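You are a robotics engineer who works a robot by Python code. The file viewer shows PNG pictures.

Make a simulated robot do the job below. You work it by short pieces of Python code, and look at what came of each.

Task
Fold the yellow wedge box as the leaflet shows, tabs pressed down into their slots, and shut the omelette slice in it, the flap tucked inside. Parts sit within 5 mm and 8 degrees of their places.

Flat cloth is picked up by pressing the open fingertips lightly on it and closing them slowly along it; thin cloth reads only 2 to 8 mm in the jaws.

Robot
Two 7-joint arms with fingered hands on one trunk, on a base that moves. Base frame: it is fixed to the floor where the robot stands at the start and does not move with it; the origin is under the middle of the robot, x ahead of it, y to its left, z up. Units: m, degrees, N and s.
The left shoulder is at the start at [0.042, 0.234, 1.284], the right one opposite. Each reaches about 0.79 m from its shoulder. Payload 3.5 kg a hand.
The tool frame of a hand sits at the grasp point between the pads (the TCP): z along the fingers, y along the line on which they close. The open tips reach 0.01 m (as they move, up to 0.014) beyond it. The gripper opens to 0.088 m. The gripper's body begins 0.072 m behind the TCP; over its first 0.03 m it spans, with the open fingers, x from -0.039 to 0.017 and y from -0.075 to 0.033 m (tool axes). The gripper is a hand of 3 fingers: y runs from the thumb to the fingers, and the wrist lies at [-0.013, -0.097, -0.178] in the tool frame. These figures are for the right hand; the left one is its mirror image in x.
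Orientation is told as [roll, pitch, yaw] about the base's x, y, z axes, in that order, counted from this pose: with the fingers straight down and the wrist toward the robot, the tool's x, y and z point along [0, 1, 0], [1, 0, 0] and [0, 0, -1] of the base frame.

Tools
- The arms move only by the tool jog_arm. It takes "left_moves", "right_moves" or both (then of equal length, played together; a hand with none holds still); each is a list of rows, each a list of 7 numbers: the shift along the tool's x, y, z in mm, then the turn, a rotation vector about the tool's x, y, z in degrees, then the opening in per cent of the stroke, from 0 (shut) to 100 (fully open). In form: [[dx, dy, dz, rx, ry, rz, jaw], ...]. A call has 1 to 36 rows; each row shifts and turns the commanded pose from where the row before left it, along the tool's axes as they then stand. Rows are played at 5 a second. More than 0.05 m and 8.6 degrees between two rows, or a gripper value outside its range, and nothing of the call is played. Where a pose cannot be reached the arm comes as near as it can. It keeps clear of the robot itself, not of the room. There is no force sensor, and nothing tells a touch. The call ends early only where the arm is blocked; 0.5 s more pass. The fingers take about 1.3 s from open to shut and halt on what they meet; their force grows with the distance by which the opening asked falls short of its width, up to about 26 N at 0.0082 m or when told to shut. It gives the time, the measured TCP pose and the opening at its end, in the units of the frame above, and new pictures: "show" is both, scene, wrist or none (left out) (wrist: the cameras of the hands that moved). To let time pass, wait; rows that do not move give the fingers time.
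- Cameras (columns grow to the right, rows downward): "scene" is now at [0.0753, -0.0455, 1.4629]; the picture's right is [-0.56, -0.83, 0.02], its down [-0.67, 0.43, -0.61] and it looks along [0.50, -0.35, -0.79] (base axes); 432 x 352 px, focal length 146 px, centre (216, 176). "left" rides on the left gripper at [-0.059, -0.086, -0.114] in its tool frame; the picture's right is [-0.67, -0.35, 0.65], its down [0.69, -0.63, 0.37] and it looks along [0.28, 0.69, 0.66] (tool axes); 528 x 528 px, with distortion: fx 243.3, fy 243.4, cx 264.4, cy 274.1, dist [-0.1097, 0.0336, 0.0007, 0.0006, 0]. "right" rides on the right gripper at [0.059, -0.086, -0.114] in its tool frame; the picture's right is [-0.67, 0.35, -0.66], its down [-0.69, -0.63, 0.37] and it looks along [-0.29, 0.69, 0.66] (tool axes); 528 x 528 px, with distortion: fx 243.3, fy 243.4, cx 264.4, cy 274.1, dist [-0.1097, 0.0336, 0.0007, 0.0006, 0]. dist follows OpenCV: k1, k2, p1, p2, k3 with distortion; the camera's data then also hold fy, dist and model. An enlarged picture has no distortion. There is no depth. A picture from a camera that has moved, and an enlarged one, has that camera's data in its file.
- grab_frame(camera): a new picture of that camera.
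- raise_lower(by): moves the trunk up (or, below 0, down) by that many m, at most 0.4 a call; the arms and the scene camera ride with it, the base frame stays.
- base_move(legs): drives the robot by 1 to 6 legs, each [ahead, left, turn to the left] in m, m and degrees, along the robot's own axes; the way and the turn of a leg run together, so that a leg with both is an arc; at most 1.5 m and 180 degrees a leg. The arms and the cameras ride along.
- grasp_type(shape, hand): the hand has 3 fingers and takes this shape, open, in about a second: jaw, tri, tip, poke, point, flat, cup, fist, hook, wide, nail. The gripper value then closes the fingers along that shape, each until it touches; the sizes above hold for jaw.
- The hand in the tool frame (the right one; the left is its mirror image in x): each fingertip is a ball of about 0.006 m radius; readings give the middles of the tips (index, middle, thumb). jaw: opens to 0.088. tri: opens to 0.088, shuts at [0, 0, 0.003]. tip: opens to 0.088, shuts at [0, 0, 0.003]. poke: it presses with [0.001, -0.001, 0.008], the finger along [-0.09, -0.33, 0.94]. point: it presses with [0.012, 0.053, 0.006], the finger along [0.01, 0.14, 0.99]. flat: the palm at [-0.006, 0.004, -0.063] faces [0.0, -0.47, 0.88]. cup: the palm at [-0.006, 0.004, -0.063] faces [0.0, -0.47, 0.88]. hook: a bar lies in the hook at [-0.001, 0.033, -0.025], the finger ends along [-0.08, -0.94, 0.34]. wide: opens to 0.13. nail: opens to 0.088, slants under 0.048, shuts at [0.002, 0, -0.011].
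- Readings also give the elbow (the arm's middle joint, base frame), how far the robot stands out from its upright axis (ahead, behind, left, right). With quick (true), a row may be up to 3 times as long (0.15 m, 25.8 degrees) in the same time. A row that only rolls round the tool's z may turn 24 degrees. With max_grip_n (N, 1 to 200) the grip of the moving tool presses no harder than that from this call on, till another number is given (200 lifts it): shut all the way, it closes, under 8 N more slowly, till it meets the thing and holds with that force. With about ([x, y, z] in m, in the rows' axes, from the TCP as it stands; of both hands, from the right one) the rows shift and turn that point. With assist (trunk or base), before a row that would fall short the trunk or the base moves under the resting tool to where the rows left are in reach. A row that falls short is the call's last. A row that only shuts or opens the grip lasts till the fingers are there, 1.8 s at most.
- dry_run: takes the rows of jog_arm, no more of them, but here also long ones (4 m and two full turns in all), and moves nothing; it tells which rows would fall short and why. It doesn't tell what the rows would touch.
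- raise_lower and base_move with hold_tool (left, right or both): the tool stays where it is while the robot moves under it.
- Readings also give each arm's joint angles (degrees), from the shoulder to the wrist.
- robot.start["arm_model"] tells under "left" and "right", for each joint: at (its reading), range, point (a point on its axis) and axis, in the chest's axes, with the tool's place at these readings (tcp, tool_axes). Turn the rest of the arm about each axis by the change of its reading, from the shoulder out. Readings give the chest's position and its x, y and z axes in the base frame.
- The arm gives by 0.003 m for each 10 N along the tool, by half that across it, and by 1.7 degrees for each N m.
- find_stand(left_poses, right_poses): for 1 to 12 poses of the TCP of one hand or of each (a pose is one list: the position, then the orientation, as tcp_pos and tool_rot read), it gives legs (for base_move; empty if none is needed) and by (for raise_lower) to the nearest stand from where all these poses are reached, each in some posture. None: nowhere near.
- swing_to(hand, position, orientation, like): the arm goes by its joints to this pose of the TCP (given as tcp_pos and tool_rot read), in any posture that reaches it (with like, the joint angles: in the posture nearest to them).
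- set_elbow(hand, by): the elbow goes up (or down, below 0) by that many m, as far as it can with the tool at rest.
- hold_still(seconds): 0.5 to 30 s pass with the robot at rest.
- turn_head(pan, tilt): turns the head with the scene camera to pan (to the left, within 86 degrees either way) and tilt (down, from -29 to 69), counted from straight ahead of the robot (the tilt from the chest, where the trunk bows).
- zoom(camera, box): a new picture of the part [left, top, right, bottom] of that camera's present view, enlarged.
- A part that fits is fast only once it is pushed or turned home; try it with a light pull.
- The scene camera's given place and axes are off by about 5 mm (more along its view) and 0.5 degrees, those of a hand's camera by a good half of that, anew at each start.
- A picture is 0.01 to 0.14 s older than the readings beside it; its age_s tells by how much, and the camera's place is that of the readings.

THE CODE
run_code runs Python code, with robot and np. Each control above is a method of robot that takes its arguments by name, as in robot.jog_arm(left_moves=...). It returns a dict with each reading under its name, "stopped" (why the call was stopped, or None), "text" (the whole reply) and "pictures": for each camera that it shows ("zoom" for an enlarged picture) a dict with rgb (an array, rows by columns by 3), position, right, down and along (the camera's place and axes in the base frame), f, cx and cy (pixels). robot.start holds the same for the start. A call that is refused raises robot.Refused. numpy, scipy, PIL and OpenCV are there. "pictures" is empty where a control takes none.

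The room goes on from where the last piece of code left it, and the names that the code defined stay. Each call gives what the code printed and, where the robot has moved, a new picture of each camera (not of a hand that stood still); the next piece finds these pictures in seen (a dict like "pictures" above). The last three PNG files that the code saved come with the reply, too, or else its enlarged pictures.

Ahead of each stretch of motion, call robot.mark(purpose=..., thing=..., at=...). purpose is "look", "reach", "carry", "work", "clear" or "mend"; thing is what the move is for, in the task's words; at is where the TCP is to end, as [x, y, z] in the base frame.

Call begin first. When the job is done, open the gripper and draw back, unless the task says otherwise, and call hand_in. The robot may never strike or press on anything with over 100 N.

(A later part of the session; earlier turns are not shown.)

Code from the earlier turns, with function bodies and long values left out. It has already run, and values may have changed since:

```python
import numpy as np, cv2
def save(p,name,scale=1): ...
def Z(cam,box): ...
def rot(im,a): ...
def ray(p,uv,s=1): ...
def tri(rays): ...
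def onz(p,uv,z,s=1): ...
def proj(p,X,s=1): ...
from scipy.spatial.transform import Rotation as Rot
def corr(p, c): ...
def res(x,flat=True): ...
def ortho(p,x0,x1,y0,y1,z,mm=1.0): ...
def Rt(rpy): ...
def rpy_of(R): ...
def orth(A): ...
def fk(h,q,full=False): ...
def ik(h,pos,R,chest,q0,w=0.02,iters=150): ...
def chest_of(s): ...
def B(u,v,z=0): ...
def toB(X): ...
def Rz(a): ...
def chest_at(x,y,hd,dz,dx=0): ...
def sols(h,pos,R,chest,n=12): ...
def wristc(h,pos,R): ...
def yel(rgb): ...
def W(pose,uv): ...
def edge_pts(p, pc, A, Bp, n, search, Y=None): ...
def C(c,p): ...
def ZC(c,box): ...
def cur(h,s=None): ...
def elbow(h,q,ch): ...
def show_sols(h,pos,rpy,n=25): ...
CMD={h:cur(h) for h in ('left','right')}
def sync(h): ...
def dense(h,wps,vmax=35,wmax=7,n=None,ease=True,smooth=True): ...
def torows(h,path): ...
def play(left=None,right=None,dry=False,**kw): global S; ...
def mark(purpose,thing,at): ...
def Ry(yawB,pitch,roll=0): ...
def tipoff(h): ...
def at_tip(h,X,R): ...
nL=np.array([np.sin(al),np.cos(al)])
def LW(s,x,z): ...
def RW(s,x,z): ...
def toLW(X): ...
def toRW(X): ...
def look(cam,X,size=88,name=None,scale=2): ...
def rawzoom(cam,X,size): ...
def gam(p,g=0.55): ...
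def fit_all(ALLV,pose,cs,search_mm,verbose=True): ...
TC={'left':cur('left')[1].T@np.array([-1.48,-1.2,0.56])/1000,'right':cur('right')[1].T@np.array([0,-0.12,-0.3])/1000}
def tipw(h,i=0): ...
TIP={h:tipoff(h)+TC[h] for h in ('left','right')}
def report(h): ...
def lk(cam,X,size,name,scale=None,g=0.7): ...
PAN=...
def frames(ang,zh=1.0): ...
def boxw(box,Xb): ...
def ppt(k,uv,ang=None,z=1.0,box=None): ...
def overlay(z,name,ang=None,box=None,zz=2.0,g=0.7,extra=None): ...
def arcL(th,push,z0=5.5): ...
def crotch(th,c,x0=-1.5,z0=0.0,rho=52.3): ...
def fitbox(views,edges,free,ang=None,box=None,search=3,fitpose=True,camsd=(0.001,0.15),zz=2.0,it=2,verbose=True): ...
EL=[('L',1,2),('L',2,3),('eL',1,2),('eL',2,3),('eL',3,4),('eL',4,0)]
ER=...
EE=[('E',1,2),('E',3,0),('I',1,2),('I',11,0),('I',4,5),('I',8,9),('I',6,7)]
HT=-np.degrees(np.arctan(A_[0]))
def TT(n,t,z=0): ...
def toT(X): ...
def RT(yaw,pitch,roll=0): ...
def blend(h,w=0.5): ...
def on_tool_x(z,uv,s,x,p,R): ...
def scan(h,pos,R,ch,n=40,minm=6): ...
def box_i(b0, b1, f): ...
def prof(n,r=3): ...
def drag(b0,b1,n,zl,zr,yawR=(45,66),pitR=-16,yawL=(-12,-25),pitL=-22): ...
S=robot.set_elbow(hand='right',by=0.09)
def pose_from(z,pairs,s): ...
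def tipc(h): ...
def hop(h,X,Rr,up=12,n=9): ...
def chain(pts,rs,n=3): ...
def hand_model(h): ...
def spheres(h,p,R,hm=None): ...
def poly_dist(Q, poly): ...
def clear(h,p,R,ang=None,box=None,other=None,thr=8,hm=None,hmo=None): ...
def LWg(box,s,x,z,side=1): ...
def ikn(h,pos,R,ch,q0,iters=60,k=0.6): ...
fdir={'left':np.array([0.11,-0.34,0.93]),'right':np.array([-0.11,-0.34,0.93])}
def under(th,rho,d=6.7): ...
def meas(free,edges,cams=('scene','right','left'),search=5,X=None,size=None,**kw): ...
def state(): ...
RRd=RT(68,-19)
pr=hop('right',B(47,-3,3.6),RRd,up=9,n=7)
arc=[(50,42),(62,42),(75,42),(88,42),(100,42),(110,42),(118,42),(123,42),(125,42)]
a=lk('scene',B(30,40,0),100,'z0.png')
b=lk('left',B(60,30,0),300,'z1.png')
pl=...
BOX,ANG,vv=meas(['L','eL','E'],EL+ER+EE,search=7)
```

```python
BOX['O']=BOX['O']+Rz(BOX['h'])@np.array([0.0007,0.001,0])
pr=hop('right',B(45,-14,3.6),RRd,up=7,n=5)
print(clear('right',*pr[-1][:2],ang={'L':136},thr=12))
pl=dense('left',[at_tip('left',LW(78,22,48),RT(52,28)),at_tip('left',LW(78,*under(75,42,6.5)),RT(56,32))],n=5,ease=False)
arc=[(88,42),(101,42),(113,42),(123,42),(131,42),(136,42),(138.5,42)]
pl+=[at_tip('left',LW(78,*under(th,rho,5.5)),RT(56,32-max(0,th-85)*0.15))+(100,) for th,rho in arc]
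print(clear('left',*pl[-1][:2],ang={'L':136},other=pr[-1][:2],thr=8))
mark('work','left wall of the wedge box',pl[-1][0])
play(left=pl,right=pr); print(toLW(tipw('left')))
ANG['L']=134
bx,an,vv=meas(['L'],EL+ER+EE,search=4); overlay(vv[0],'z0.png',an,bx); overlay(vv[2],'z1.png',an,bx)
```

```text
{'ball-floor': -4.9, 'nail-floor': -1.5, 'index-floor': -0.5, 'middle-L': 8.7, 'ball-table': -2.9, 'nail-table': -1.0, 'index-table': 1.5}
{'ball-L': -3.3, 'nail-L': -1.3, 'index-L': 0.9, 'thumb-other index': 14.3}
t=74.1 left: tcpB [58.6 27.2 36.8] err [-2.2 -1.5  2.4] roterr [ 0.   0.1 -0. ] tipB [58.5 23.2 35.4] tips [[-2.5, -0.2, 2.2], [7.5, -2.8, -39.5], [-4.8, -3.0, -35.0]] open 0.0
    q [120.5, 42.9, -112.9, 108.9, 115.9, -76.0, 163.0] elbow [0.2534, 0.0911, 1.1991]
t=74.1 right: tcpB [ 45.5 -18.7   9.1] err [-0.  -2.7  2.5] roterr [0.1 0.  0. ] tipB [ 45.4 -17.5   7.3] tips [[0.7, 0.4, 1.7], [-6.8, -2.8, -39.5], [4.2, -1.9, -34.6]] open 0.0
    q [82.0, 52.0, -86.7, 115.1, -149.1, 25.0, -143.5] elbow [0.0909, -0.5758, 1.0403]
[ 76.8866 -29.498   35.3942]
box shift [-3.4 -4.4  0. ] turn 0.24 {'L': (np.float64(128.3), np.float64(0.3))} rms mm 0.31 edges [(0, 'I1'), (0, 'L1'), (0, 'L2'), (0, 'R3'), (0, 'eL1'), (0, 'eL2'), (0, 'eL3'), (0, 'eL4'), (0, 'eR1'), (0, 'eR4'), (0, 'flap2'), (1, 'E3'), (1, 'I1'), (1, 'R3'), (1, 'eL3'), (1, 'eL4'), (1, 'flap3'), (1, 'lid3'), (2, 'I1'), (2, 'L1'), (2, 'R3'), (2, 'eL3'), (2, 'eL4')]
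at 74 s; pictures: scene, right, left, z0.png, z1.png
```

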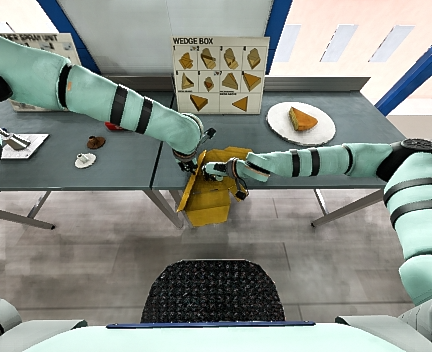

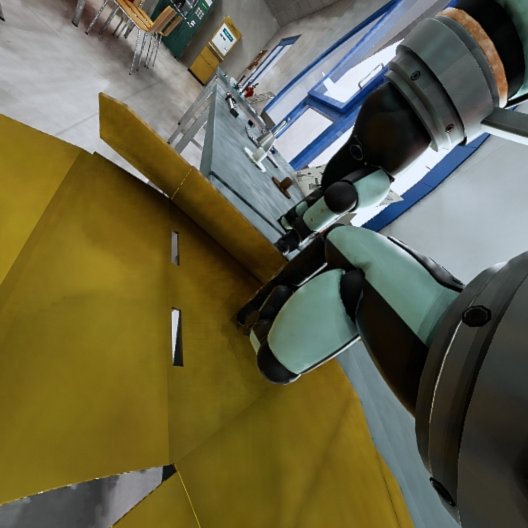

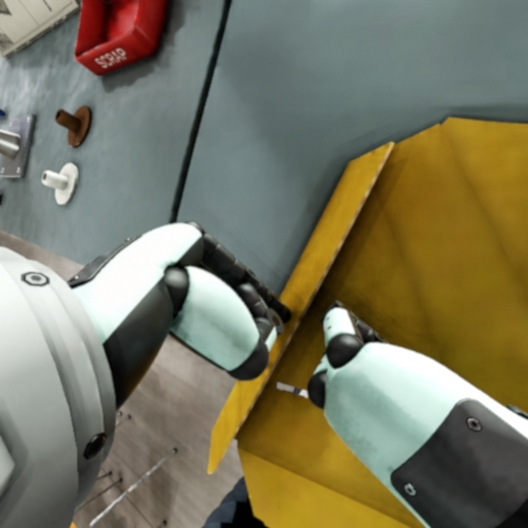

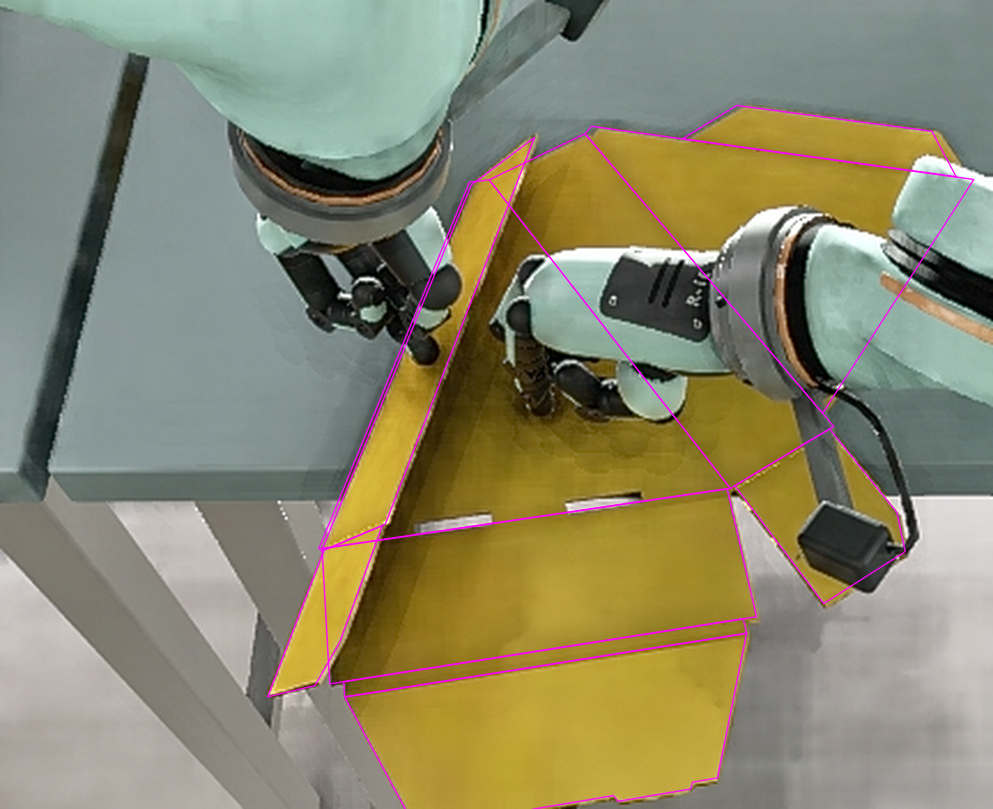

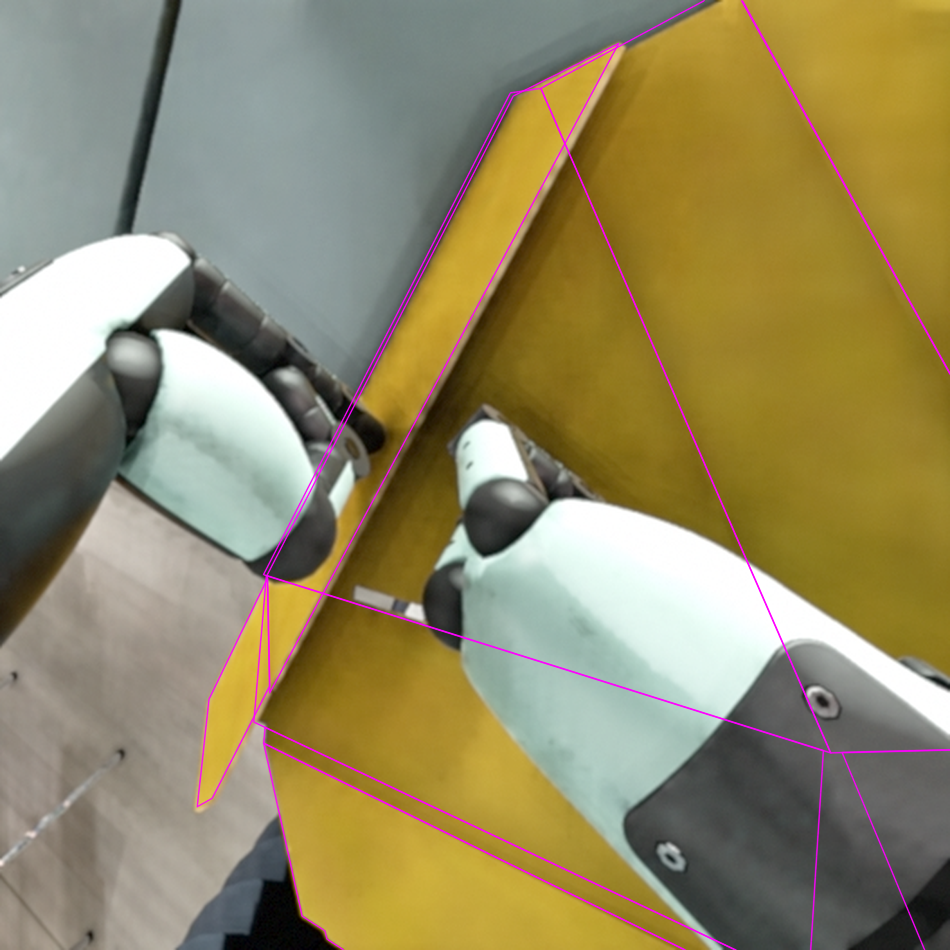

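```python
BOX=bx; ANG=an
print(toLW(tipc('left')),under(135,42,5.5))
X=toLW(tipc('left')); dd=np.array([-np.sin(np.radians(132)),np.cos(np.radians(132))])
pl=[at_tip('left',LW(X[0],X[1]+k*dd[0]-k*0.15,X[2]+k*dd[1]),CMD['left'][1])+(100,) for k in (2.5,4.6)]
play(left=pl)
bx,an,vv=meas(['L'],EL+ER+EE,search=4)
pl=dense('left',[at_tip('left',LW(78,-18,40),RT(52,24))+(100,14),at_tip('left',LW(80,2,50),RT(42,21)),at_tip('left',LW(82,14,66),RT(28,17))],wmax=8,ease=False)
mark('clear','left wall of the wedge box',pl[-1][0])
play(left=pl)
ANG['L']=88
BOX,ANG,vv=meas(['L','eL','E'],EL+ER+EE,search=5); state(); overlay(vv[0],'z0.png');overlay(vv[2],'z1.png')
```

```text
[ 79.5265 -22.6571  32.9493] (np.float64(-25.809397513308983), np.float64(34.58757210636101))
t=75.0 left: tcpB [62.1 27.9 33.5] err [-0.5 -1.2  2.2] roterr [ 0.   0.1 -0. ] tipB [61.4 24.9 30.8] tips [[-1.4, 0.6, 3.3], [7.5, -2.8, -39.5], [-5.4, -2.4, -34.9]] open 0.0
    q [120.3, 42.0, -112.8, 108.5, 115.7, -75.8, 163.5] elbow [0.2504, 0.083, 1.2024]
box shift [-1.9 -0.4  0. ] turn -0.65 {'L': (np.float64(132.3), np.float64(0.4))} rms mm 0.3 edges [(0, 'E3'), (0, 'I1'), (0, 'I11'), (0, 'I6'), (0, 'I8'), (0, 'L1'), (0, 'R3'), (0, 'eL3'), (0, 'eL4'), (0, 'eR1'), (0, 'eR2'), (0, 'eR3'), (0, 'eR4'), (0, 'flap1'), (0, 'flap2'), (0, 'flap3'), (0, 'lid3'), (1, 'E3'), (1, 'I1'), (1, 'R3'), (1, 'eL3'), (1, 'eL4'), (1, 'flap3'), (1, 'lid3'), (2, 'I1'), (2, 'L1'), (2, 'R3'), (2, 'eL3'), (2, 'eL4')]
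t=76.5 left: tcpB [82.4 64.2 69.4] err [-0.7 -0.3  1.5] roterr [ 0.1 -0.3  0.1] tipB [80.7 62.  66.3] tips [[-1.4, 0.6, 3.3], [7.5, -2.8, -39.5], [-5.4, -2.4, -34.9]] open 0.0
    q [121.4, 51.6, -110.3, 115.1, 104.9, -78.6, 139.4] elbow [0.2445, 0.1316, 1.2118]
box shift [ 1.9 -8.9  0. ] turn 0.12 {'L': (np.float64(90.0), np.float64(1.4)), 'eL': (np.float64(2.9), np.float64(0.5)), 'E': (np.float64(0.5), np.float64(0.8))} rms mm 0.43 edges [(0, 'E1'), (0, 'I1'), (0, 'L1'), (0, 'eL3'), (0, 'eR2'), (0, 'eR3'), (0, 'eR4'), (0, 'flap2'), (1, 'E1'), (1, 'I1'), (1, 'L2'), (1, 'R3'), (1, 'eL1'), (1, 'eL4'), (1, 'flap3'), (1, 'lid3')]
box T [ -20.4 -136.3    0. ] heading 9.0 {'floor': 0.0, 'L': 90.0, 'R': 0.0, 'eL': 2.9, 'eR': 0.0, 'E': 0.5, 'S': 0.0, 'I': 0.0, 'lid': 0.0, 'flap': 0.0} tips L [79.  70.7 66.3] R [ 41.8 -10.2   6.4]
at 76 s; pictures: scene, left, z0.png, z1.png
```

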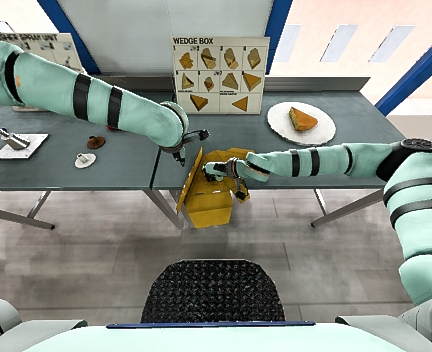

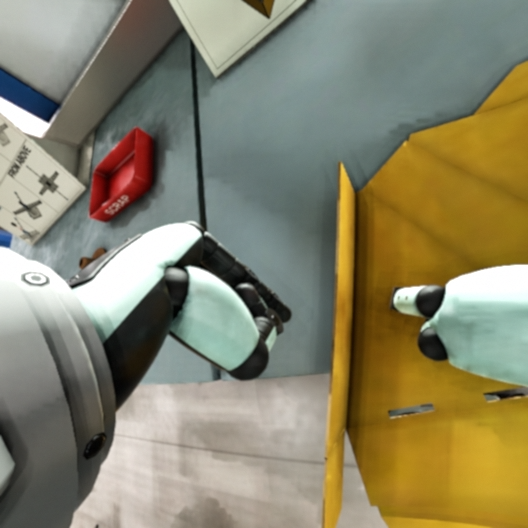

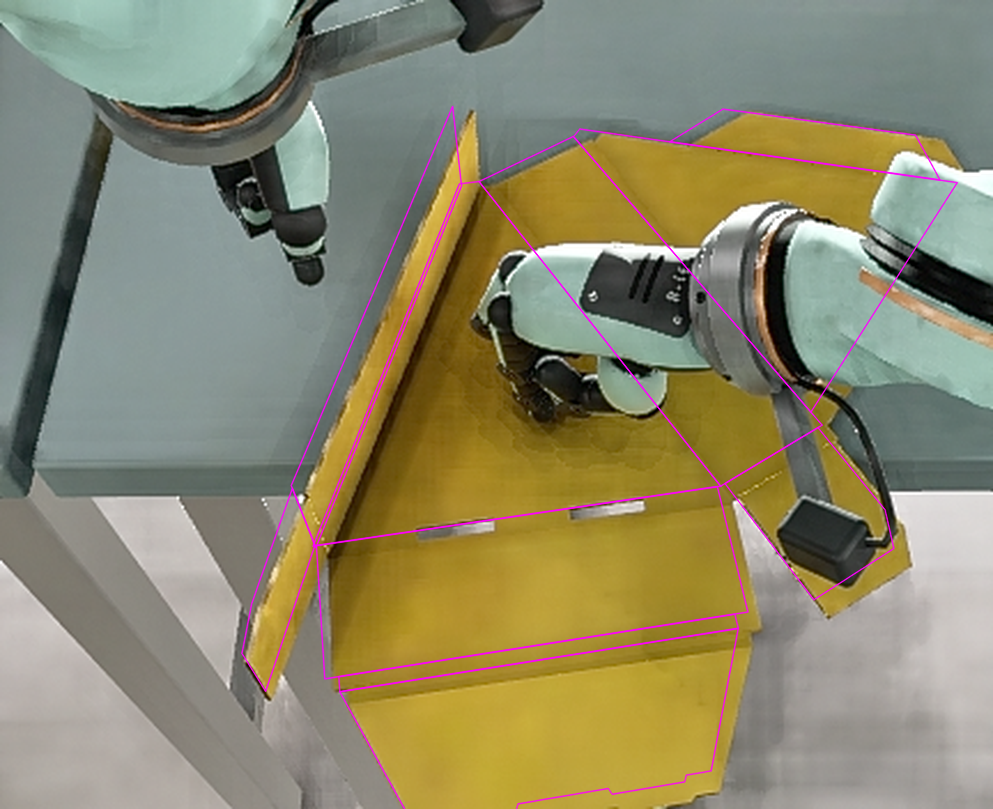

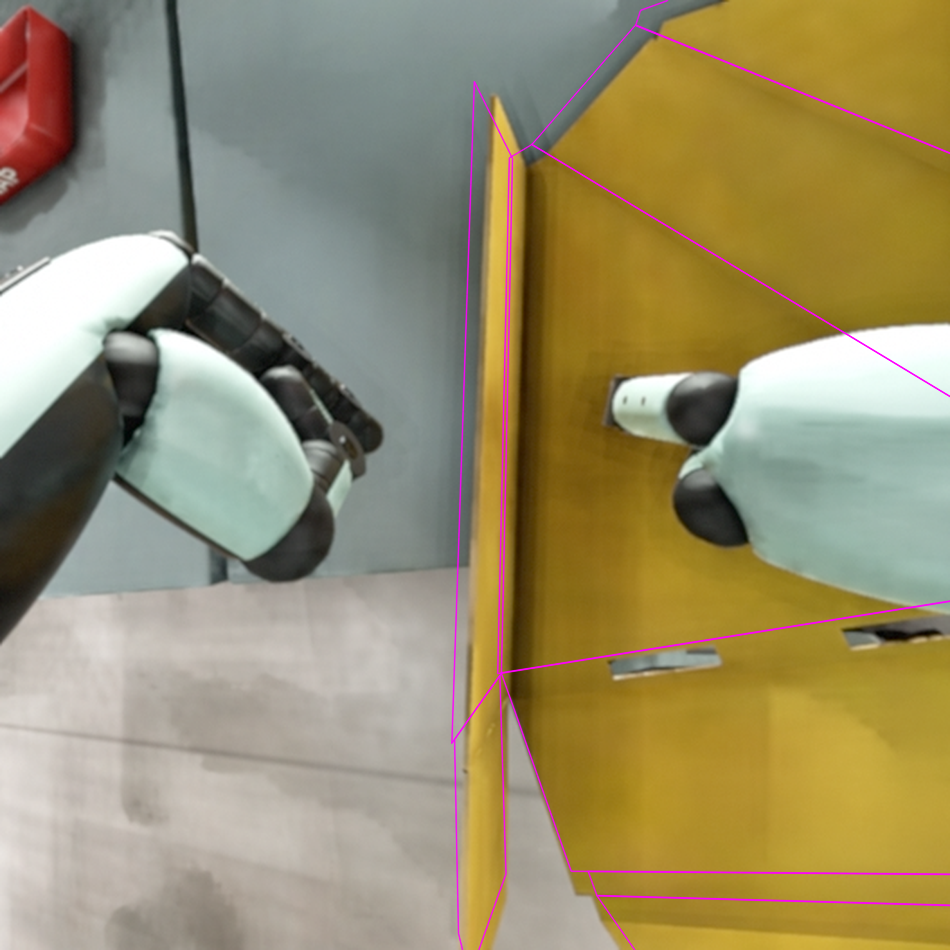

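```python
a=lk('scene',B(40,0,0),130,'z0.png'); report('right')
BOX=pose_from(vv[0],[((480,186),(174,4.6)),((329,557),(0,81.2)),((828,618),(-53.5,-105.9)),((760,629),(-54.4,-79.7)),((747,113),(201.5,-127.2)),((913,565),(-37.8,-142.4))],2.3)
BOX,ANG,vv=meas(['L','eL','E'],EL+ER+EE,search=5); state(); overlay(vv[0],'z0.png');overlay(vv[2],'z1.png'); overlay(vv[1],'z2.png')
```

```text
t=76.5 right: tcpB [48.7 -4.8  9. ] err [ 1.8 -1.8  2.4] roterr [ 0.2  0.1 -0. ] tipB [ 41.8 -10.2   6.4] tips [[3.2, -8.5, -0.5], [-6.8, -2.8, -39.5], [4.5, -2.9, -35.2]] open 0.0
    q [82.1, 51.9, -86.7, 115.1, -149.1, 25.1, -143.5] elbow [0.0911, -0.5746, 1.0391]
box shift [-2.5  4.3  0. ] turn 0.19 {'L': (np.float64(90.3), np.float64(0.2)), 'eL': (np.float64(0.7), np.float64(0.3)), 'E': (np.float64(0.6), np.float64(0.6))} rms mm 0.28 edges [(0, 'I11'), (0, 'L1'), (0, 'L2'), (0, 'R3'), (0, 'eL1'), (0, 'eL2'), (0, 'eL4'), (0, 'eR3'), (0, 'flap1'), (0, 'flap2'), (0, 'flap3'), (0, 'lid3'), (1, 'E1'), (1, 'I1'), (1, 'L2'), (1, 'R3'), (1, 'eL1'), (1, 'eL4'), (1, 'flap3'), (1, 'lid3'), (2, 'L1'), (2, 'L2'), (2, 'R3'), (2, 'eL1'), (2, 'eL3'), (2, 'eL4'), (2, 'lid3')]
box T [ -27.5 -138.7    0. ] heading 7.9 {'floor': 0.0, 'L': 90.3, 'R': 0.0, 'eL': 0.7, 'eR': 0.0, 'E': 0.6, 'S': 0.0, 'I': 0.0, 'lid': 0.0, 'flap': 0.0} tips L [85.1 73.6 66.3] R [49.3 -8.   6.4]
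at 76 s; pictures: z0.png, z1.png, z2.png
```

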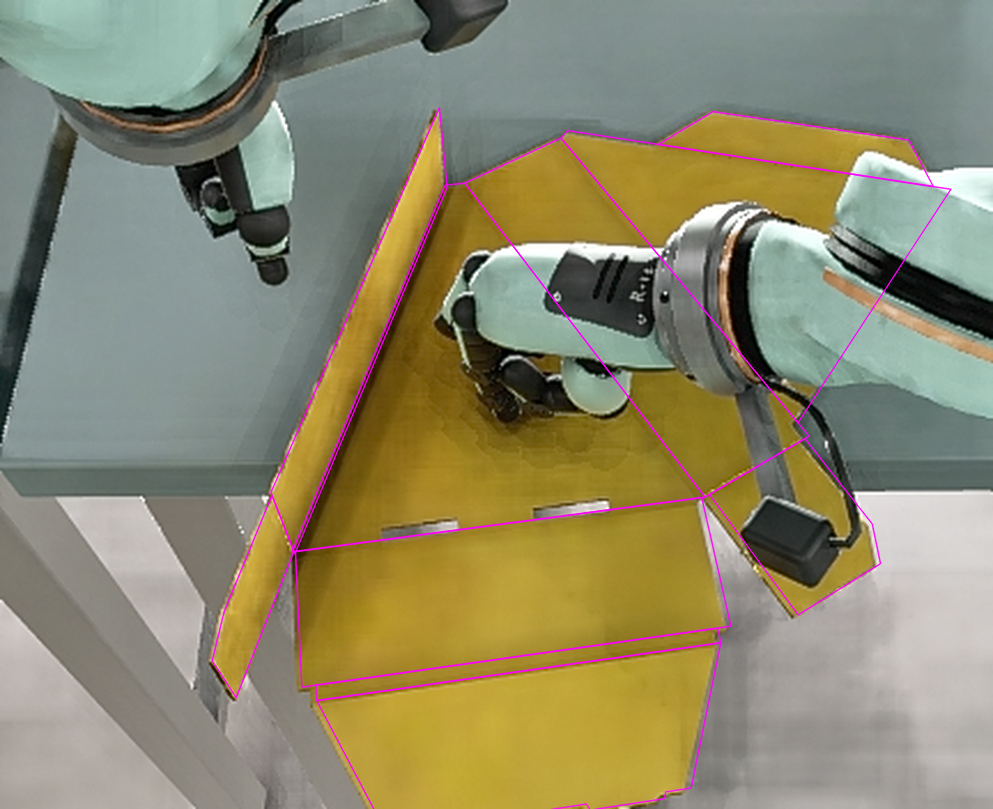

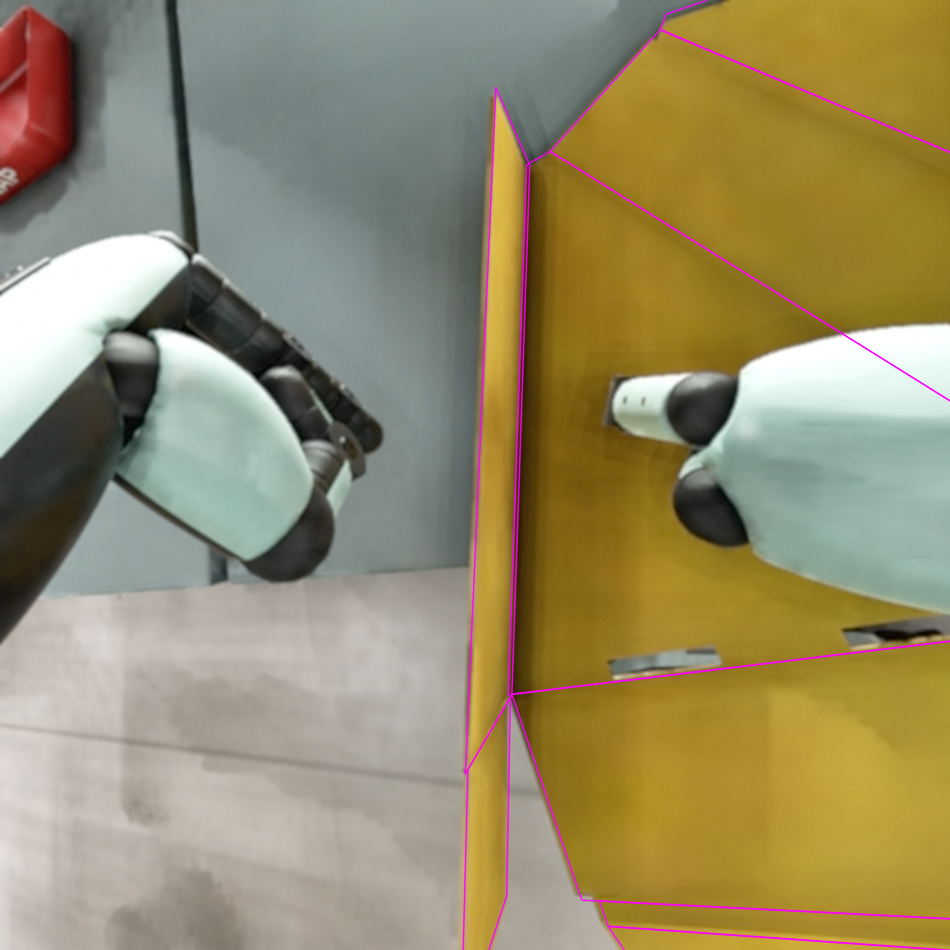

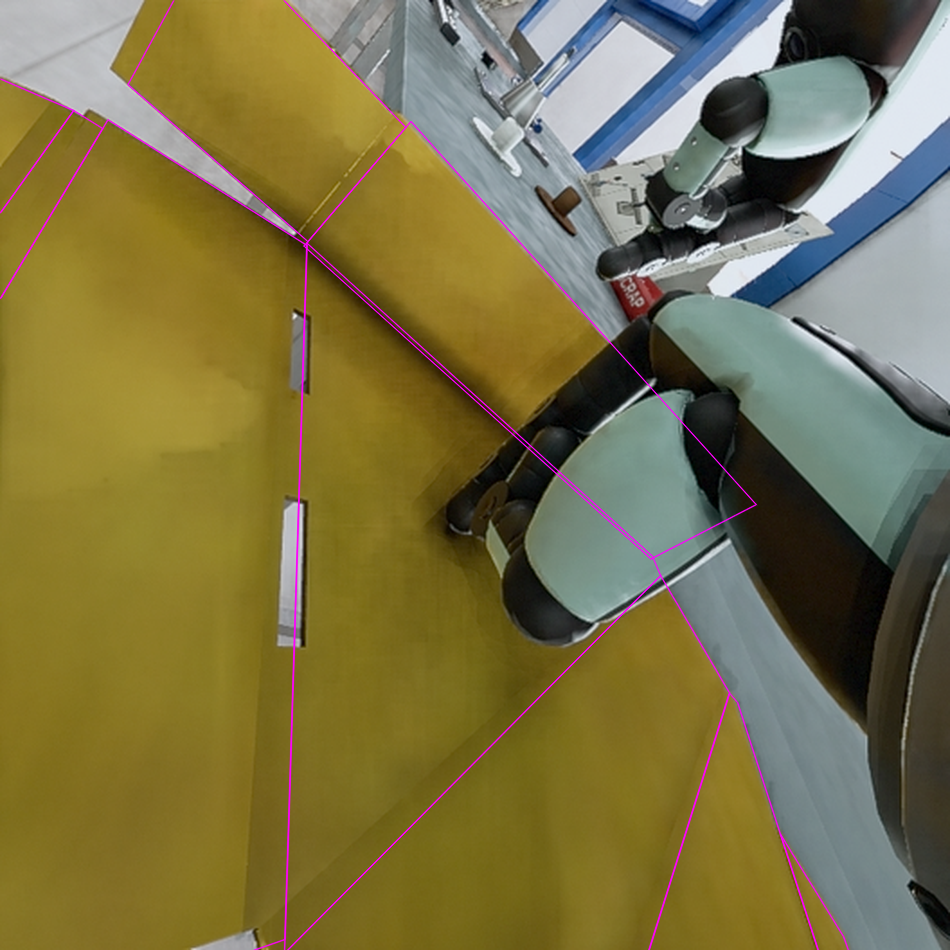

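```python
BOX,ANG,vv=meas(['L','eL','E'],EL+ER+EE,search=6,cams=('scene','left'),size={'scene':130}); state()
ANG={k:0. for k in PAN}; ANG['L']=90.
def clr(h,X,Rr,ang,box,skip=(),other=None):
    c=clear(h,*at_tip(h,X,Rr),ang=ang,box=box,thr=40,other=other); c={k:v for k,v in c.items() if k not in skip}
    k=min(c,key=c.get) if c else None
    return (c[k],k) if c else (40,None)
skipH=[p_+'-'+k for p_ in('ball','nail','index') for k in('floor','table')]
best=[]
for u_,v_ in [(50,25),(55,25),(60,22),(50,30),(55,30)]:
  for yaw in (-45,-35,-25,-15):
    for pit in (-42,-36,-30):
      for roll in (0,-15,-30):
        Rr=Ry(yaw,pit,roll); m=min(clr('left',B(u_,v_,7),Rr,{'L':l_,'R':r_},BOX,skipH) for l_,r_ in((90,100),(75,135)))
        best.append((m,u_,v_,yaw,pit,roll))
best.sort(reverse=True)
for b_ in best[:14]: print(b_)
```

```text
box shift [-2.   2.9  0. ] turn -0.27 {'L': (np.float64(91.0), np.float64(0.2)), 'eL': (np.float64(1.8), np.float64(0.2)), 'E': (np.float64(-0.3), np.float64(0.4))} rms mm 0.33 edges [(0, 'E1'), (0, 'E3'), (0, 'I1'), (0, 'I11'), (0, 'I4'), (0, 'I6'), (0, 'I8'), (0, 'L1'), (0, 'L2'), (0, 'R3'), (0, 'eL1'), (0, 'eL2'), (0, 'eL3'), (0, 'eL4'), (0, 'eR1'), (0, 'eR2'), (0, 'eR3'), (0, 'eR4'), (0, 'flap1'), (0, 'flap2'), (0, 'flap3'), (0, 'lid3'), (1, 'E1'), (1, 'L1'), (1, 'L2'), (1, 'R3'), (1, 'eL1'), (1, 'eL3'), (1, 'eL4'), (1, 'lid3')]
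box T [ -29.8 -136.2    0. ] heading 7.7 {'floor': 0.0, 'L': 91.0, 'R': 0.0, 'eL': 1.8, 'eR': 0.0, 'E': -0.3, 'S': 0.0, 'I': 0.0, 'lid': 0.0, 'flap': 0.0} tips L [86.7 71.1 66.3] R [ 51.3 -10.6   6.4]
((2.0, 'palm-lid'), 50, 25, -15, -42, 0)
((1.7, 'flange-eL'), 50, 30, -15, -42, 0)
((-0.2, 'flange-eL'), 55, 25, -15, -42, 0)
((-0.4, 'palm-lid'), 50, 30, -15, -36, 0)
((-1.1, 'middle-L'), 50, 25, -15, -30, -15)
((-1.8, 'palm-lid'), 55, 30, -15, -36, 0)
((-1.8, 'palm-lid'), 50, 30, -35, -30, 0)
((-1.9, 'flange-eL'), 50, 30, -25, -36, 0)
((-2.2, 'flange-eL'), 55, 30, -15, -42, 0)
((-2.4, 'flange-eL'), 50, 25, -25, -36, 0)
((-2.7, 'palm-lid'), 60, 22, -15, -42, 0)
((-2.7, 'flange-eL'), 50, 30, -35, -36, 0)
((-3.1, 'middle-L'), 55, 25, -15, -30, -15)
((-3.3, 'palm-lid'), 55, 30, -35, -30, 0)
at 76 s; pictures: 293_zoom.png, 295_zoom.png
```

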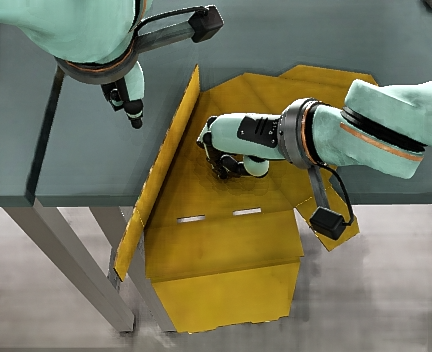

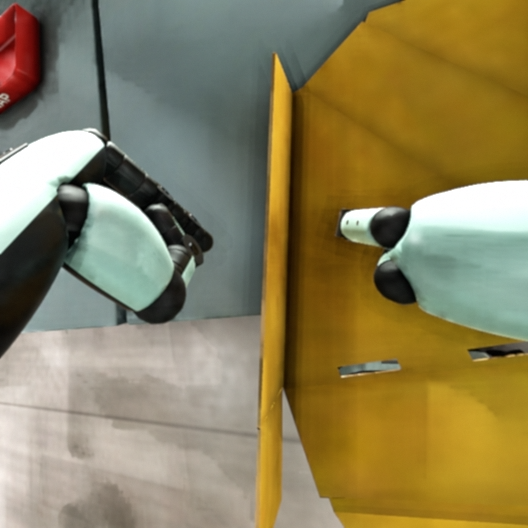

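```python
TIP['right']=np.array([0.0018,-0.001,0.0025]); ch=chest_of(S)
pv=B(55,25,0); hd_=-5; g=dict(O=pv+Rz(hd_+HT-BOX['h'])@(BOX['O']-pv),h=HT+hd_); print(toT(g['O']),toT(LWg(g,0,52,0,-1)))
skipS=[p_+'-'+k for p_ in('ball','nail','index') for k in('R','eR')]
nw=Rz(g['h'])@np.r_[nL*[1,-1],0]
stages=[(0,-7,48),(12,-6,47),(25,-2,46),(45,4,44)]
cand=[]
for Rq in Rot.random(9000,random_state=1):
    Rr=Rq.as_matrix(); sh=-Rr@fdir['right']; se=np.degrees(np.arctan2(sh[2],sh@nw)); ax=Rr@np.array([0,.602,.799])
    if not -10<se<38 or ax[2]>0.1: continue
    m=(40,None)
    for th,s_,rho in stages:
        m=min(m,clr('right',LWg(g,s_,*under(th,rho),-1),Rr,{'L':90,'R':th},g,skipS),key=lambda x:x[0])
        if m[0]<2: break
    if m[0]>=2: cand.append((Rr,m,se,ax))
print(len(cand))
for Rr,m,se,ax in sorted(cand,key=lambda c:c[3][2])[:40]:
    o=rpy_of(Rz(-HT)@Rr); s_=''
    for q0 in ([85,50,-88,115,60,-60,60],[85,50,-88,115,-140,70,-100],[60,55,-75,105,35,60,-20]):
        q,e,mg=ikn('right',at_tip('right',LWg(g,-7,48,-6,-1),Rr)[0],Rr,ch,q0,iters=30)
        if e<1e-3 and mg>12: s_+=f' {q.round(0).astype(int).tolist()}'
    print(o.round(0),'axis hd/el',round(np.degrees(np.arctan2(ax[1],ax[0]))-HT),round(np.degrees(np.arcsin(ax[2]))),'se',round(se),m,s_)
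```

```text
[ -35.6183 -124.1544    0.    ] [ -25.9805 -254.2858    0.    ]
95
[  7.  41. -94.] axis hd/el 26 -84 se 32 (2.1, 'index-lid')  [76, 58, -76, 132, -142, 96, -19] [108, 56, -112, 132, -127, 64, 3]
[  -8.   45. -102.] axis hd/el 115 -80 se 24 (2.5, 'index-lid')  [71, 61, -70, 125, -127, 91, -31] [99, 62, -102, 125, -110, 63, -19]
[  -7.   47. -109.] axis hd/el 102 -79 se 24 (2.8, 'index-lid')  [68, 61, -67, 128, -130, 90, -23] [102, 62, -107, 128, -112, 57, -6]
[   7.   49. -113.] axis hd/el 43 -77 se 27 (2.4, 'middle-eR') 
[ 14.  52. -50.] axis hd/el 89 -72 se 19 (2.0, 'index-lid')  [79, 68, -83, 125, 98, -65, 153] [71, 66, -73, 125, -122, 72, -66]
[ 18.  51. -68.] axis hd/el 62 -71 se 19 (2.4, 'index-lid') 
[ -10.   55. -119.] axis hd/el 85 -71 se 16 (3.6, 'index-lid')  [59, 64, -62, 131, -132, 80, -13] [103, 66, -113, 131, -118, 43, 11]
[ 12.  55. -72.] axis hd/el 78 -70 se 15 (2.6, 'index-lid')  [64, 67, -68, 129, -129, 73, -43]
[ 16.  55. -55.] axis hd/el 88 -69 se 15 (2.3, 'index-lid')  [77, 69, -82, 125, 96, -62, 156] [67, 67, -71, 125, -121, 70, -62]
[   7.   58. -104.] axis hd/el 60 -69 se 15 (3.5, 'index-lid') 
[  2.  59. -72.] axis hd/el 104 -68 se 11 (2.2, 'index-table')  [82, 68, -87, 122, 107, -60, 156] [67, 66, -69, 122, -114, 73, -61]
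[ 26.  50. -46.] axis hd/el 69 -67 se 18 (2.1, 'index-lid')  [65, 69, -71, 130, -132, 67, -56]
[  13.   59. -102.] axis hd/el 51 -67 se 14 (3.2, 'middle-eR') 
[ 21.  55. -50.] axis hd/el 83 -67 se 14 (2.4, 'index-lid')  [73, 70, -80, 127, 92, -59, 155] [65, 69, -70, 126, -122, 66, -61]
[ -20.   57. -137.] axis hd/el 85 -66 se 13 (3.4, 'middle-eR')  [54, 64, -57, 132, -131, 77, -4]
[-10.  60. -96.] axis hd/el 103 -66 se 9 (3.3, 'index-lid')  [63, 67, -65, 123, -114, 73, -46] [85, 70, -93, 124, -102, 53, -40]
[ 23.  56. -61.] axis hd/el 70 -65 se 13 (2.7, 'index-lid')  [60, 69, -67, 131, -133, 66, -43]
[ -28.   54. -139.] axis hd/el 102 -64 se 12 (4.0, 'index-lid')  [56, 65, -58, 127, -119, 76, -16] [99, 68, -110, 127, -97, 39, -3]
[ 29.  54. -53.] axis hd/el 66 -64 se 14 (2.5, 'index-lid') 
[ 21.  60. -72.] axis hd/el 68 -63 se 9 (3.2, 'index-lid') 
[ -21.   61. -128.] axis hd/el 90 -63 se 7 (4.1, 'index-lid')  [54, 67, -58, 129, -123, 71, -18] [97, 70, -110, 130, -109, 35, 1]
[ 28.  58. -71.] axis hd/el 56 -62 se 10 (3.2, 'index-lid') 
[ 36.  48. -65.] axis hd/el 35 -62 se 19 (2.7, 'index-lid') 
[ 37.  44. -44.] axis hd/el 47 -61 se 20 (2.0, 'index-lid') 
[ 26.  61. -70.] axis hd/el 63 -61 se 8 (3.3, 'index-lid') 
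[ 38.  47. -76.] axis hd/el 19 -60 se 21 (2.1, 'middle-eR') 
[ -35.   59. -150.] axis hd/el 91 -59 se 6 (4.2, 'middle-eR')  [50, 66, -55, 129, -121, 68, -9] [102, 69, -117, 129, -103, 25, 12]
[ 39.  37. -67.] axis hd/el 10 -59 se 29 (2.3, 'index-lid') 
[ 41.  46. -67.] axis hd/el 26 -58 se 19 (2.9, 'index-lid') 
[ 41.  54. -69.] axis hd/el 35 -58 se 13 (3.3, 'index-lid') 
[ -21.   70. -108.] axis hd/el 102 -55 se -2 (2.2, 'camera-lid')  [78, 72, -89, 121, 115, -45, 152] [56, 68, -62, 121, -102, 63, -53] [77, 72, -88, 121, -89, 46, -51]
[  3.  72. -95.] axis hd/el 81 -55 se -2 (4.0, 'ball-lid')  [49, 70, -58, 129, -121, 56, -33] [85, 74, -102, 130, -116, 29, -14]
[ 38.  66. -56.] axis hd/el 68 -54 se 1 (3.6, 'index-lid') 
[ -18.   72. -133.] axis hd/el 72 -54 se -5 (3.9, 'ball-lid') 
[ 49.  44. -61.] axis hd/el 23 -53 se 17 (3.0, 'index-lid') 
[ 49.  42. -23.] axis hd/el 59 -53 se 17 (2.0, 'index-lid') 
[ -50.   62. -158.] axis hd/el 97 -51 se -4 (4.2, 'ball-lid')  [108, 66, -131, 124, -36, 13, -53] [48, 68, -55, 124, -104, 60, -25] [87, 73, -104, 125, -79, 28, -24]
[  -9.   76. -116.] axis hd/el 75 -51 se -8 (3.8, 'ball-lid')  [41, 70, -54, 132, -128, 51, -19]
[ 16.  76. -82.] axis hd/el 78 -50 se -6 (3.8, 'ball-lid')  [45, 71, -57, 129, -120, 48, -35] [80, 76, -100, 130, -120, 23, -12]
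[ -38.   72. -150.] axis hd/el 81 -50 se -8 (3.9, 'ball-lid')  [42, 69, -53, 130, -120, 53, -16] [89, 74, -110, 131, -121, 18, 16]
at 76 s; pictures: none, as the robot has not moved
```

```python
g=BOX; print([toT(RW(s_,48,0)).round(0) for s_ in (0,-15,-22,-26)])
stg=[(0,-25,47,0),(6,-25,47,0),(13,-23,46.5,0),(22,-15,46,0),(32,-5,45,0),(43,2,44,0),(55,4,43,0)]
out=[]
for yaw in range(-130,-59,10):
  for pit in (45,52,59,66):
    for roll in (-20,-10,0,10,20):
        Rr=RT(yaw,pit,roll); m=min((clr('right',RW(s_,*under(th,rho)),Rr,{'L':90,'R':th},g,skipS) for th,s_,rho,_ in stg),key=lambda x:x[0])
        sh=-Rr@fdir['right']; nw=Rz(g['h'])@np.r_[nL*[1,-1],0]; se=np.degrees(np.arctan2(sh[2],sh@nw))
        out.append((m[0],m[1],yaw,pit,roll,round(se)))
out.sort(reverse=True)
for o in out[:14]:
    Rr=RT(*o[2:5]); q,e,mg=ikn('right',at_tip('right',RW(-25,47,-6),Rr)[0],Rr,ch,[85,60,-88,125,-130,60,-40],iters=30); print(o,q.round(0),round(e,4))
for o in [(-15,-42,0),(-18,-38,0),(-22,-36,0)]:
    Rr=Ry(*o); q,e,mg=ikn('left',at_tip('left',B(51,25,6),Rr)[0],Rr,ch,[96,68,-117,132,10,-62,132],iters=40)
    print(o,q.round(0),round(e,4),elbow('left',q,ch).round(2),[clr('left',B(51,25,6),Rr,{'L':l_,'R':r_},BOX,skipH) for l_,r_ in((90,0),(75,128),(70,135))])
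```

```text
[array([   6., -258.,    0.]), array([  -7., -265.,    0.]), array([ -13., -269.,    0.]), array([ -16., -271.,    0.])]
(4.8, 'ball-lid', -120, 59, -20, 10) [  75.   72.  -81.  123. -104.   58.  -29.] 0.0
(4.7, 'ball-lid', -110, 59, -10, 12) [  75.   72.  -81.  125. -112.   59.  -25.] 0.0
(4.6, 'thumb-lid', -120, 52, -20, 17) [  79.   69.  -82.  121. -105.   67.  -28.] 0.0
(4.6, 'middle-eR', -100, 59, 0, 13) [  75.   72.  -82.  128. -120.   58.  -22.] 0.0
(4.6, 'ball-lid', -100, 66, 0, 5) [  70.   75.  -80.  128. -116.   49.  -24.] 0.0
(4.6, 'ball-lid', -110, 66, -10, 4) [  70.   74.  -79.  126. -109.   50.  -28.] 0.0
(4.6, 'ball-lid', -120, 66, -20, 2) [  70.   74.  -79.  124. -102.   50.  -31.] 0.0
(4.5, 'ball-lid', -80, 66, 20, 4) [  67.   76.  -79.  131. -129.   46.  -19.] 0.0
(4.5, 'ball-lid', -90, 66, 10, 5) [  69.   75.  -80.  129. -123.   48.  -21.] 0.0
(4.4, 'index-lid', -110, 52, -10, 20) [  80.   69.  -83.  124. -114.   67.  -24.] 0.0
(4.3, 'middle-eR', -80, 59, 20, 12) [  72.   73.  -82.  133. -136.   56.  -16.] 0.0
(4.3, 'middle-eR', -90, 59, 10, 13) [  74.   73.  -82.  131. -128.   57.  -18.] 0.0
(4.3, 'index-lid', -100, 52, 0, 21) [  80.   69.  -85.  128. -123.   67.  -20.] 0.0
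(4.1, 'middle-eR', -90, 52, 10, 22) [  80.   70.  -86.  131. -132.   66.  -17.] 0.0
(-15, -42, 0) [  61.   41.  -90.  130.    9. -121.  138.] 0.0 [0.21 0.17 0.92] [(2.1, 'flange-eL'), (3.2, 'thumb-floor'), (2.5, 'palm-lid')]
(-18, -38, 0) [  66.   43.  -91.  132.   14. -116.  138.] 0.0 [0.23 0.18 0.95] [(2.4, 'flange-eL'), (5.4, 'thumb-floor'), (-0.4, 'palm-lid')]
(-22, -36, 0) [  70.   46.  -94.  133.   13. -110.  137.] 0.0 [0.24 0.18 0.97] [(0.2, 'flange-eL'), (6.3, 'flange-eL'), (-1.2, 'palm-lid')]
at 76 s; pictures: none, as the robot has not moved
```

```python
AX=np.array([0,.6018,.7986])
def Rhand(hd,el,rho):
    Rb=RT(hd,-el-53.0); return Rot.from_rotvec(Rb@AX*np.radians(rho)).as_matrix()@Rb
def hand_par(Rr):
    ax=Rr@AX; hd=np.degrees(np.arctan2(ax[1],ax[0]))-HT; el=np.degrees(np.arcsin(ax[2])); Rb=RT(hd,-el-53.0)
    return hd,el,np.degrees(Rot.from_matrix(Rr@Rb.T).as_rotvec()@ax)
RsR=RT(-105,55,-5); print(hand_par(CMD['right'][1]),hand_par(RsR))
def check(h,path,ang=None,box=None,other=None,skip=(),thr=4,label=''):
    worst={}
    for i,w in enumerate(path):
        an_=ang[i] if isinstance(ang,list) else ang
        ot=None if other is None else (other[min(i,len(other)-1)][:2] if isinstance(other,list) else other)
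        for k,v in clear(h,w[0],w[1],ang=an_,box=box,other=ot,thr=thr).items():
            if k not in skip and (k not in worst or v<worst[k][0]): worst[k]=(v,i)
    print(label,h,len(path),worst)
def simq(h,path,q0=None,every=2):
    q=np.array(q0 if q0 is not None else S[h+'_joint angles']); ch=chest_of(S)
    for i,w in enumerate(path):
        q,e,m=ikn(h,w[0],w[1],ch,q,iters=12,k=0.3)
        if i%every==0 or i==len(path)-1: print('  ',i,q.round(0),round(e,4),round(m))
X0=tipc('right'); RRd=CMD['right'][1]; rho1=hand_par(RsR)[2]%360
pr=dense('right',[at_tip('right',X0+[0,0,0.016],RRd)+(100,8),at_tip('right',B(35,-60,45),Rhand(72,-44,25)),at_tip('right',B(12,-125,45),Rhand(76,-58,90)),at_tip('right',RW(-28,66,18),Rhand(80,-68,rho1-12)),at_tip('right',RW(-27,61,-6),RsR)+(100,8)],wmax=8.2)
RH_L=Ry(-15,-39)
pl0=dense('left',[at_tip('left',B(75,55,85),Ry(5,-8)),at_tip('left',B(52,24,62),RH_L),at_tip('left',B(50,23,14),RH_L)+(100,14),at_tip('left',B(50,23,2.5),RH_L)+(100,4)],wmax=8)
pl=[CMD['left']+(100,)]*3+pl0
check('right',pr,other=pl); check('left',pl,other=pr); print(len(pr),len(pl))
simq('right',pr,every=4); simq('left',pl,every=4)
play(left=pl,right=pr,dry=True)
```

```text
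(np.float64(68.0), np.float64(-33.99801761338806), np.float64(1.7405404224174402e-15)) (np.float64(87.79392966745709), np.float64(-71.67361699686792), np.float64(-170.8423115850965))
 right 29 {'ball-floor': (-2.2, 0), 'nail-floor': (-0.3, 0), 'index-floor': (2.2, 0), 'ball-table': (-0.2, 0), 'nail-table': (1.7, 0), 'index-table': (2.6, 27)}
 left 20 {'ball-floor': (-5.1, 19), 'ball-table': (-3.1, 19), 'nail-floor': (-0.6, 19), 'index-floor': (-0.9, 19), 'thumb-floor': (1.4, 19), 'nail-table': (1.4, 19), 'index-table': (1.1, 19), 'thumb-E': (3.3, 19)}
29 20
   0 [  81.   52.  -86.  115. -149.   26. -144.] 0.0 15
   4 [  92.   59.  -92.  119. -126.   25. -144.] 0.0 25
   8 [  96.   68.  -97.  121. -105.   29. -137.] 0.0 23
   12 [  95.   73.  -96.  121.  -97.   37. -121.] 0.0 23
   16 [  94.   76.  -97.  123. -100.   42.  -91.] 0.0 21
   20 [  91.   78.  -96.  127. -106.   46.  -58.] 0.0 17
   24 [  89.   77.  -94.  128. -109.   51.  -27.] 0.0 16
   28 [  88.   72.  -95.  126. -111.   55.  -22.] 0.0 18
   0 [ 121.   51. -110.  114.  105.  -79.  139.] 0.0 30
   4 [ 122.   51. -110.  119.   98.  -82.  145.] 0.0 25
   8 [ 122.   43. -113.  134.   74. -103.  170.] 0.0 2
   12 [  86.   41. -101.  137.   41. -137.  163.] 0.0 7
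   16 [  75.   40. -100.  131.   25. -129.  154.] 0.0 13
   19 [  71.   40.  -97.  130.   21. -126.  149.] 0.0 14
every row is in reach
left fingertips at the last pose, as now bent (base frame): [[0.276, -0.166, 0.806], [0.252, -0.147, 0.836], [0.25, -0.161, 0.834]]
right fingertips at the last pose, as now bent (base frame): [[0.215, -0.334, 0.803], [0.194, -0.362, 0.821], [0.206, -0.364, 0.818]]
at 76 s; pictures: scene
```

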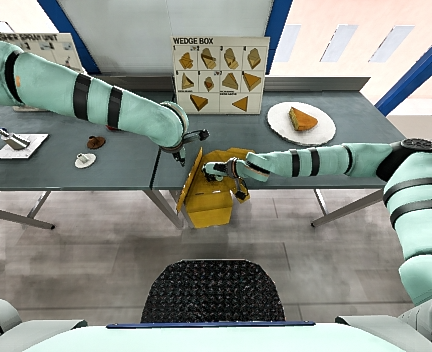

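```python
RH_L=Ry(-17,-37)
pl0=dense('left',[at_tip('left',B(75,58,84),Ry(-18,4)),at_tip('left',B(52,24,60),Ry(-24,-33)),at_tip('left',B(50,23,14),RH_L)+(100,14),at_tip('left',B(50,23,3.0),RH_L)+(100,4)],wmax=7)
pl=[CMD['left']+(100,)]*4+pl0
check('left',pl,other=pr)
mark('reach','right wall of the wedge box',pr[-1][0])
play(left=pl,right=pr)
BOX,ANG,vv=meas(['L','eL','E'],EL+ER+EE,search=6,size={'scene':130}); state(); overlay(vv[0],'z0.png'); overlay(vv[1],'z1.png',extra=[TT(0,t_) for t_ in range(-330,-200,10)])
```

```text
left 24 {'ball-floor': (-4.6, 23), 'ball-table': (-2.6, 23), 'nail-floor': (-0.4, 23), 'index-floor': (-0.4, 23), 'nail-table': (1.6, 23), 'index-table': (1.6, 23), 'thumb-floor': (3.0, 23), 'flange-eL': (3.5, 23)}
t=82.9 left: tcpB [49.7 24.6  8. ] err [-1.5 -0.7  1.1] roterr [ 0.1 -0.  -0. ] tipB [49.  22.2  4.2] tips [[-2.4, -0.3, 2.8], [7.5, -2.8, -39.5], [-5.4, -2.4, -34.9]] open 0.0
    q [72.1, 41.8, -96.9, 131.7, 21.0, -122.3, 146.9] elbow [0.2389, 0.1577, 0.9689]
t=82.9 right: tcpB [  -0.9 -152.5   -5. ] err [ 1.8 -2.6  0.3] roterr [0.1 0.1 0.2] tipB [   1.8 -151.5   -5.5] tips [[2.3, -0.6, 1.4], [-6.8, -2.8, -39.5], [5.3, -2.1, -34.7]] open 0.0
    q [94.1, 71.8, -102.3, 125.1, -107.9, 50.7, -21.3] elbow [0.0334, -0.6273, 1.1232]
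box shift [1.6 1.2 0. ] turn -0.17 {'L': (np.float64(91.0), np.float64(0.3)), 'eL': (np.float64(-0.1), np.float64(8.8)), 'E': (np.float64(-0.1), np.float64(0.2))} rms mm 0.37 edges [(0, 'E3'), (0, 'I1'), (0, 'I11'), (0, 'I4'), (0, 'I6'), (0, 'I8'), (0, 'L1'), (0, 'L2'), (0, 'R3'), (0, 'eR1'), (0, 'eR2'), (0, 'eR3'), (0, 'eR4'), (0, 'flap1'), (0, 'flap2'), (0, 'flap3'), (0, 'lid1'), (0, 'lid3'), (1, 'E3'), (1, 'I1'), (1, 'I11'), (1, 'I4'), (1, 'I6'), (1, 'I8'), (1, 'eR1'), (1, 'eR3'), (1, 'eR4'), (1, 'lid1'), (2, 'E3'), (2, 'L1'), (2, 'R3'), (2, 'eL4'), (2, 'flap1'), (2, 'flap2'), (2, 'flap3'), (2, 'lid1'), (2, 'lid3')]
box T [ -28.3 -134.8    0. ] heading 7.5 {'floor': 0.0, 'L': 91.0, 'R': 0.0, 'eL': -0.1, 'eR': 0.0, 'E': -0.1, 'S': 0.0, 'I': 0.0, 'lid': 0.0, 'flap': 0.0} tips L [47.3 21.1  4.2] R [   0.6 -152.6   -5.5]
at 83 s; pictures: scene, right, left, z0.png, z1.png
```

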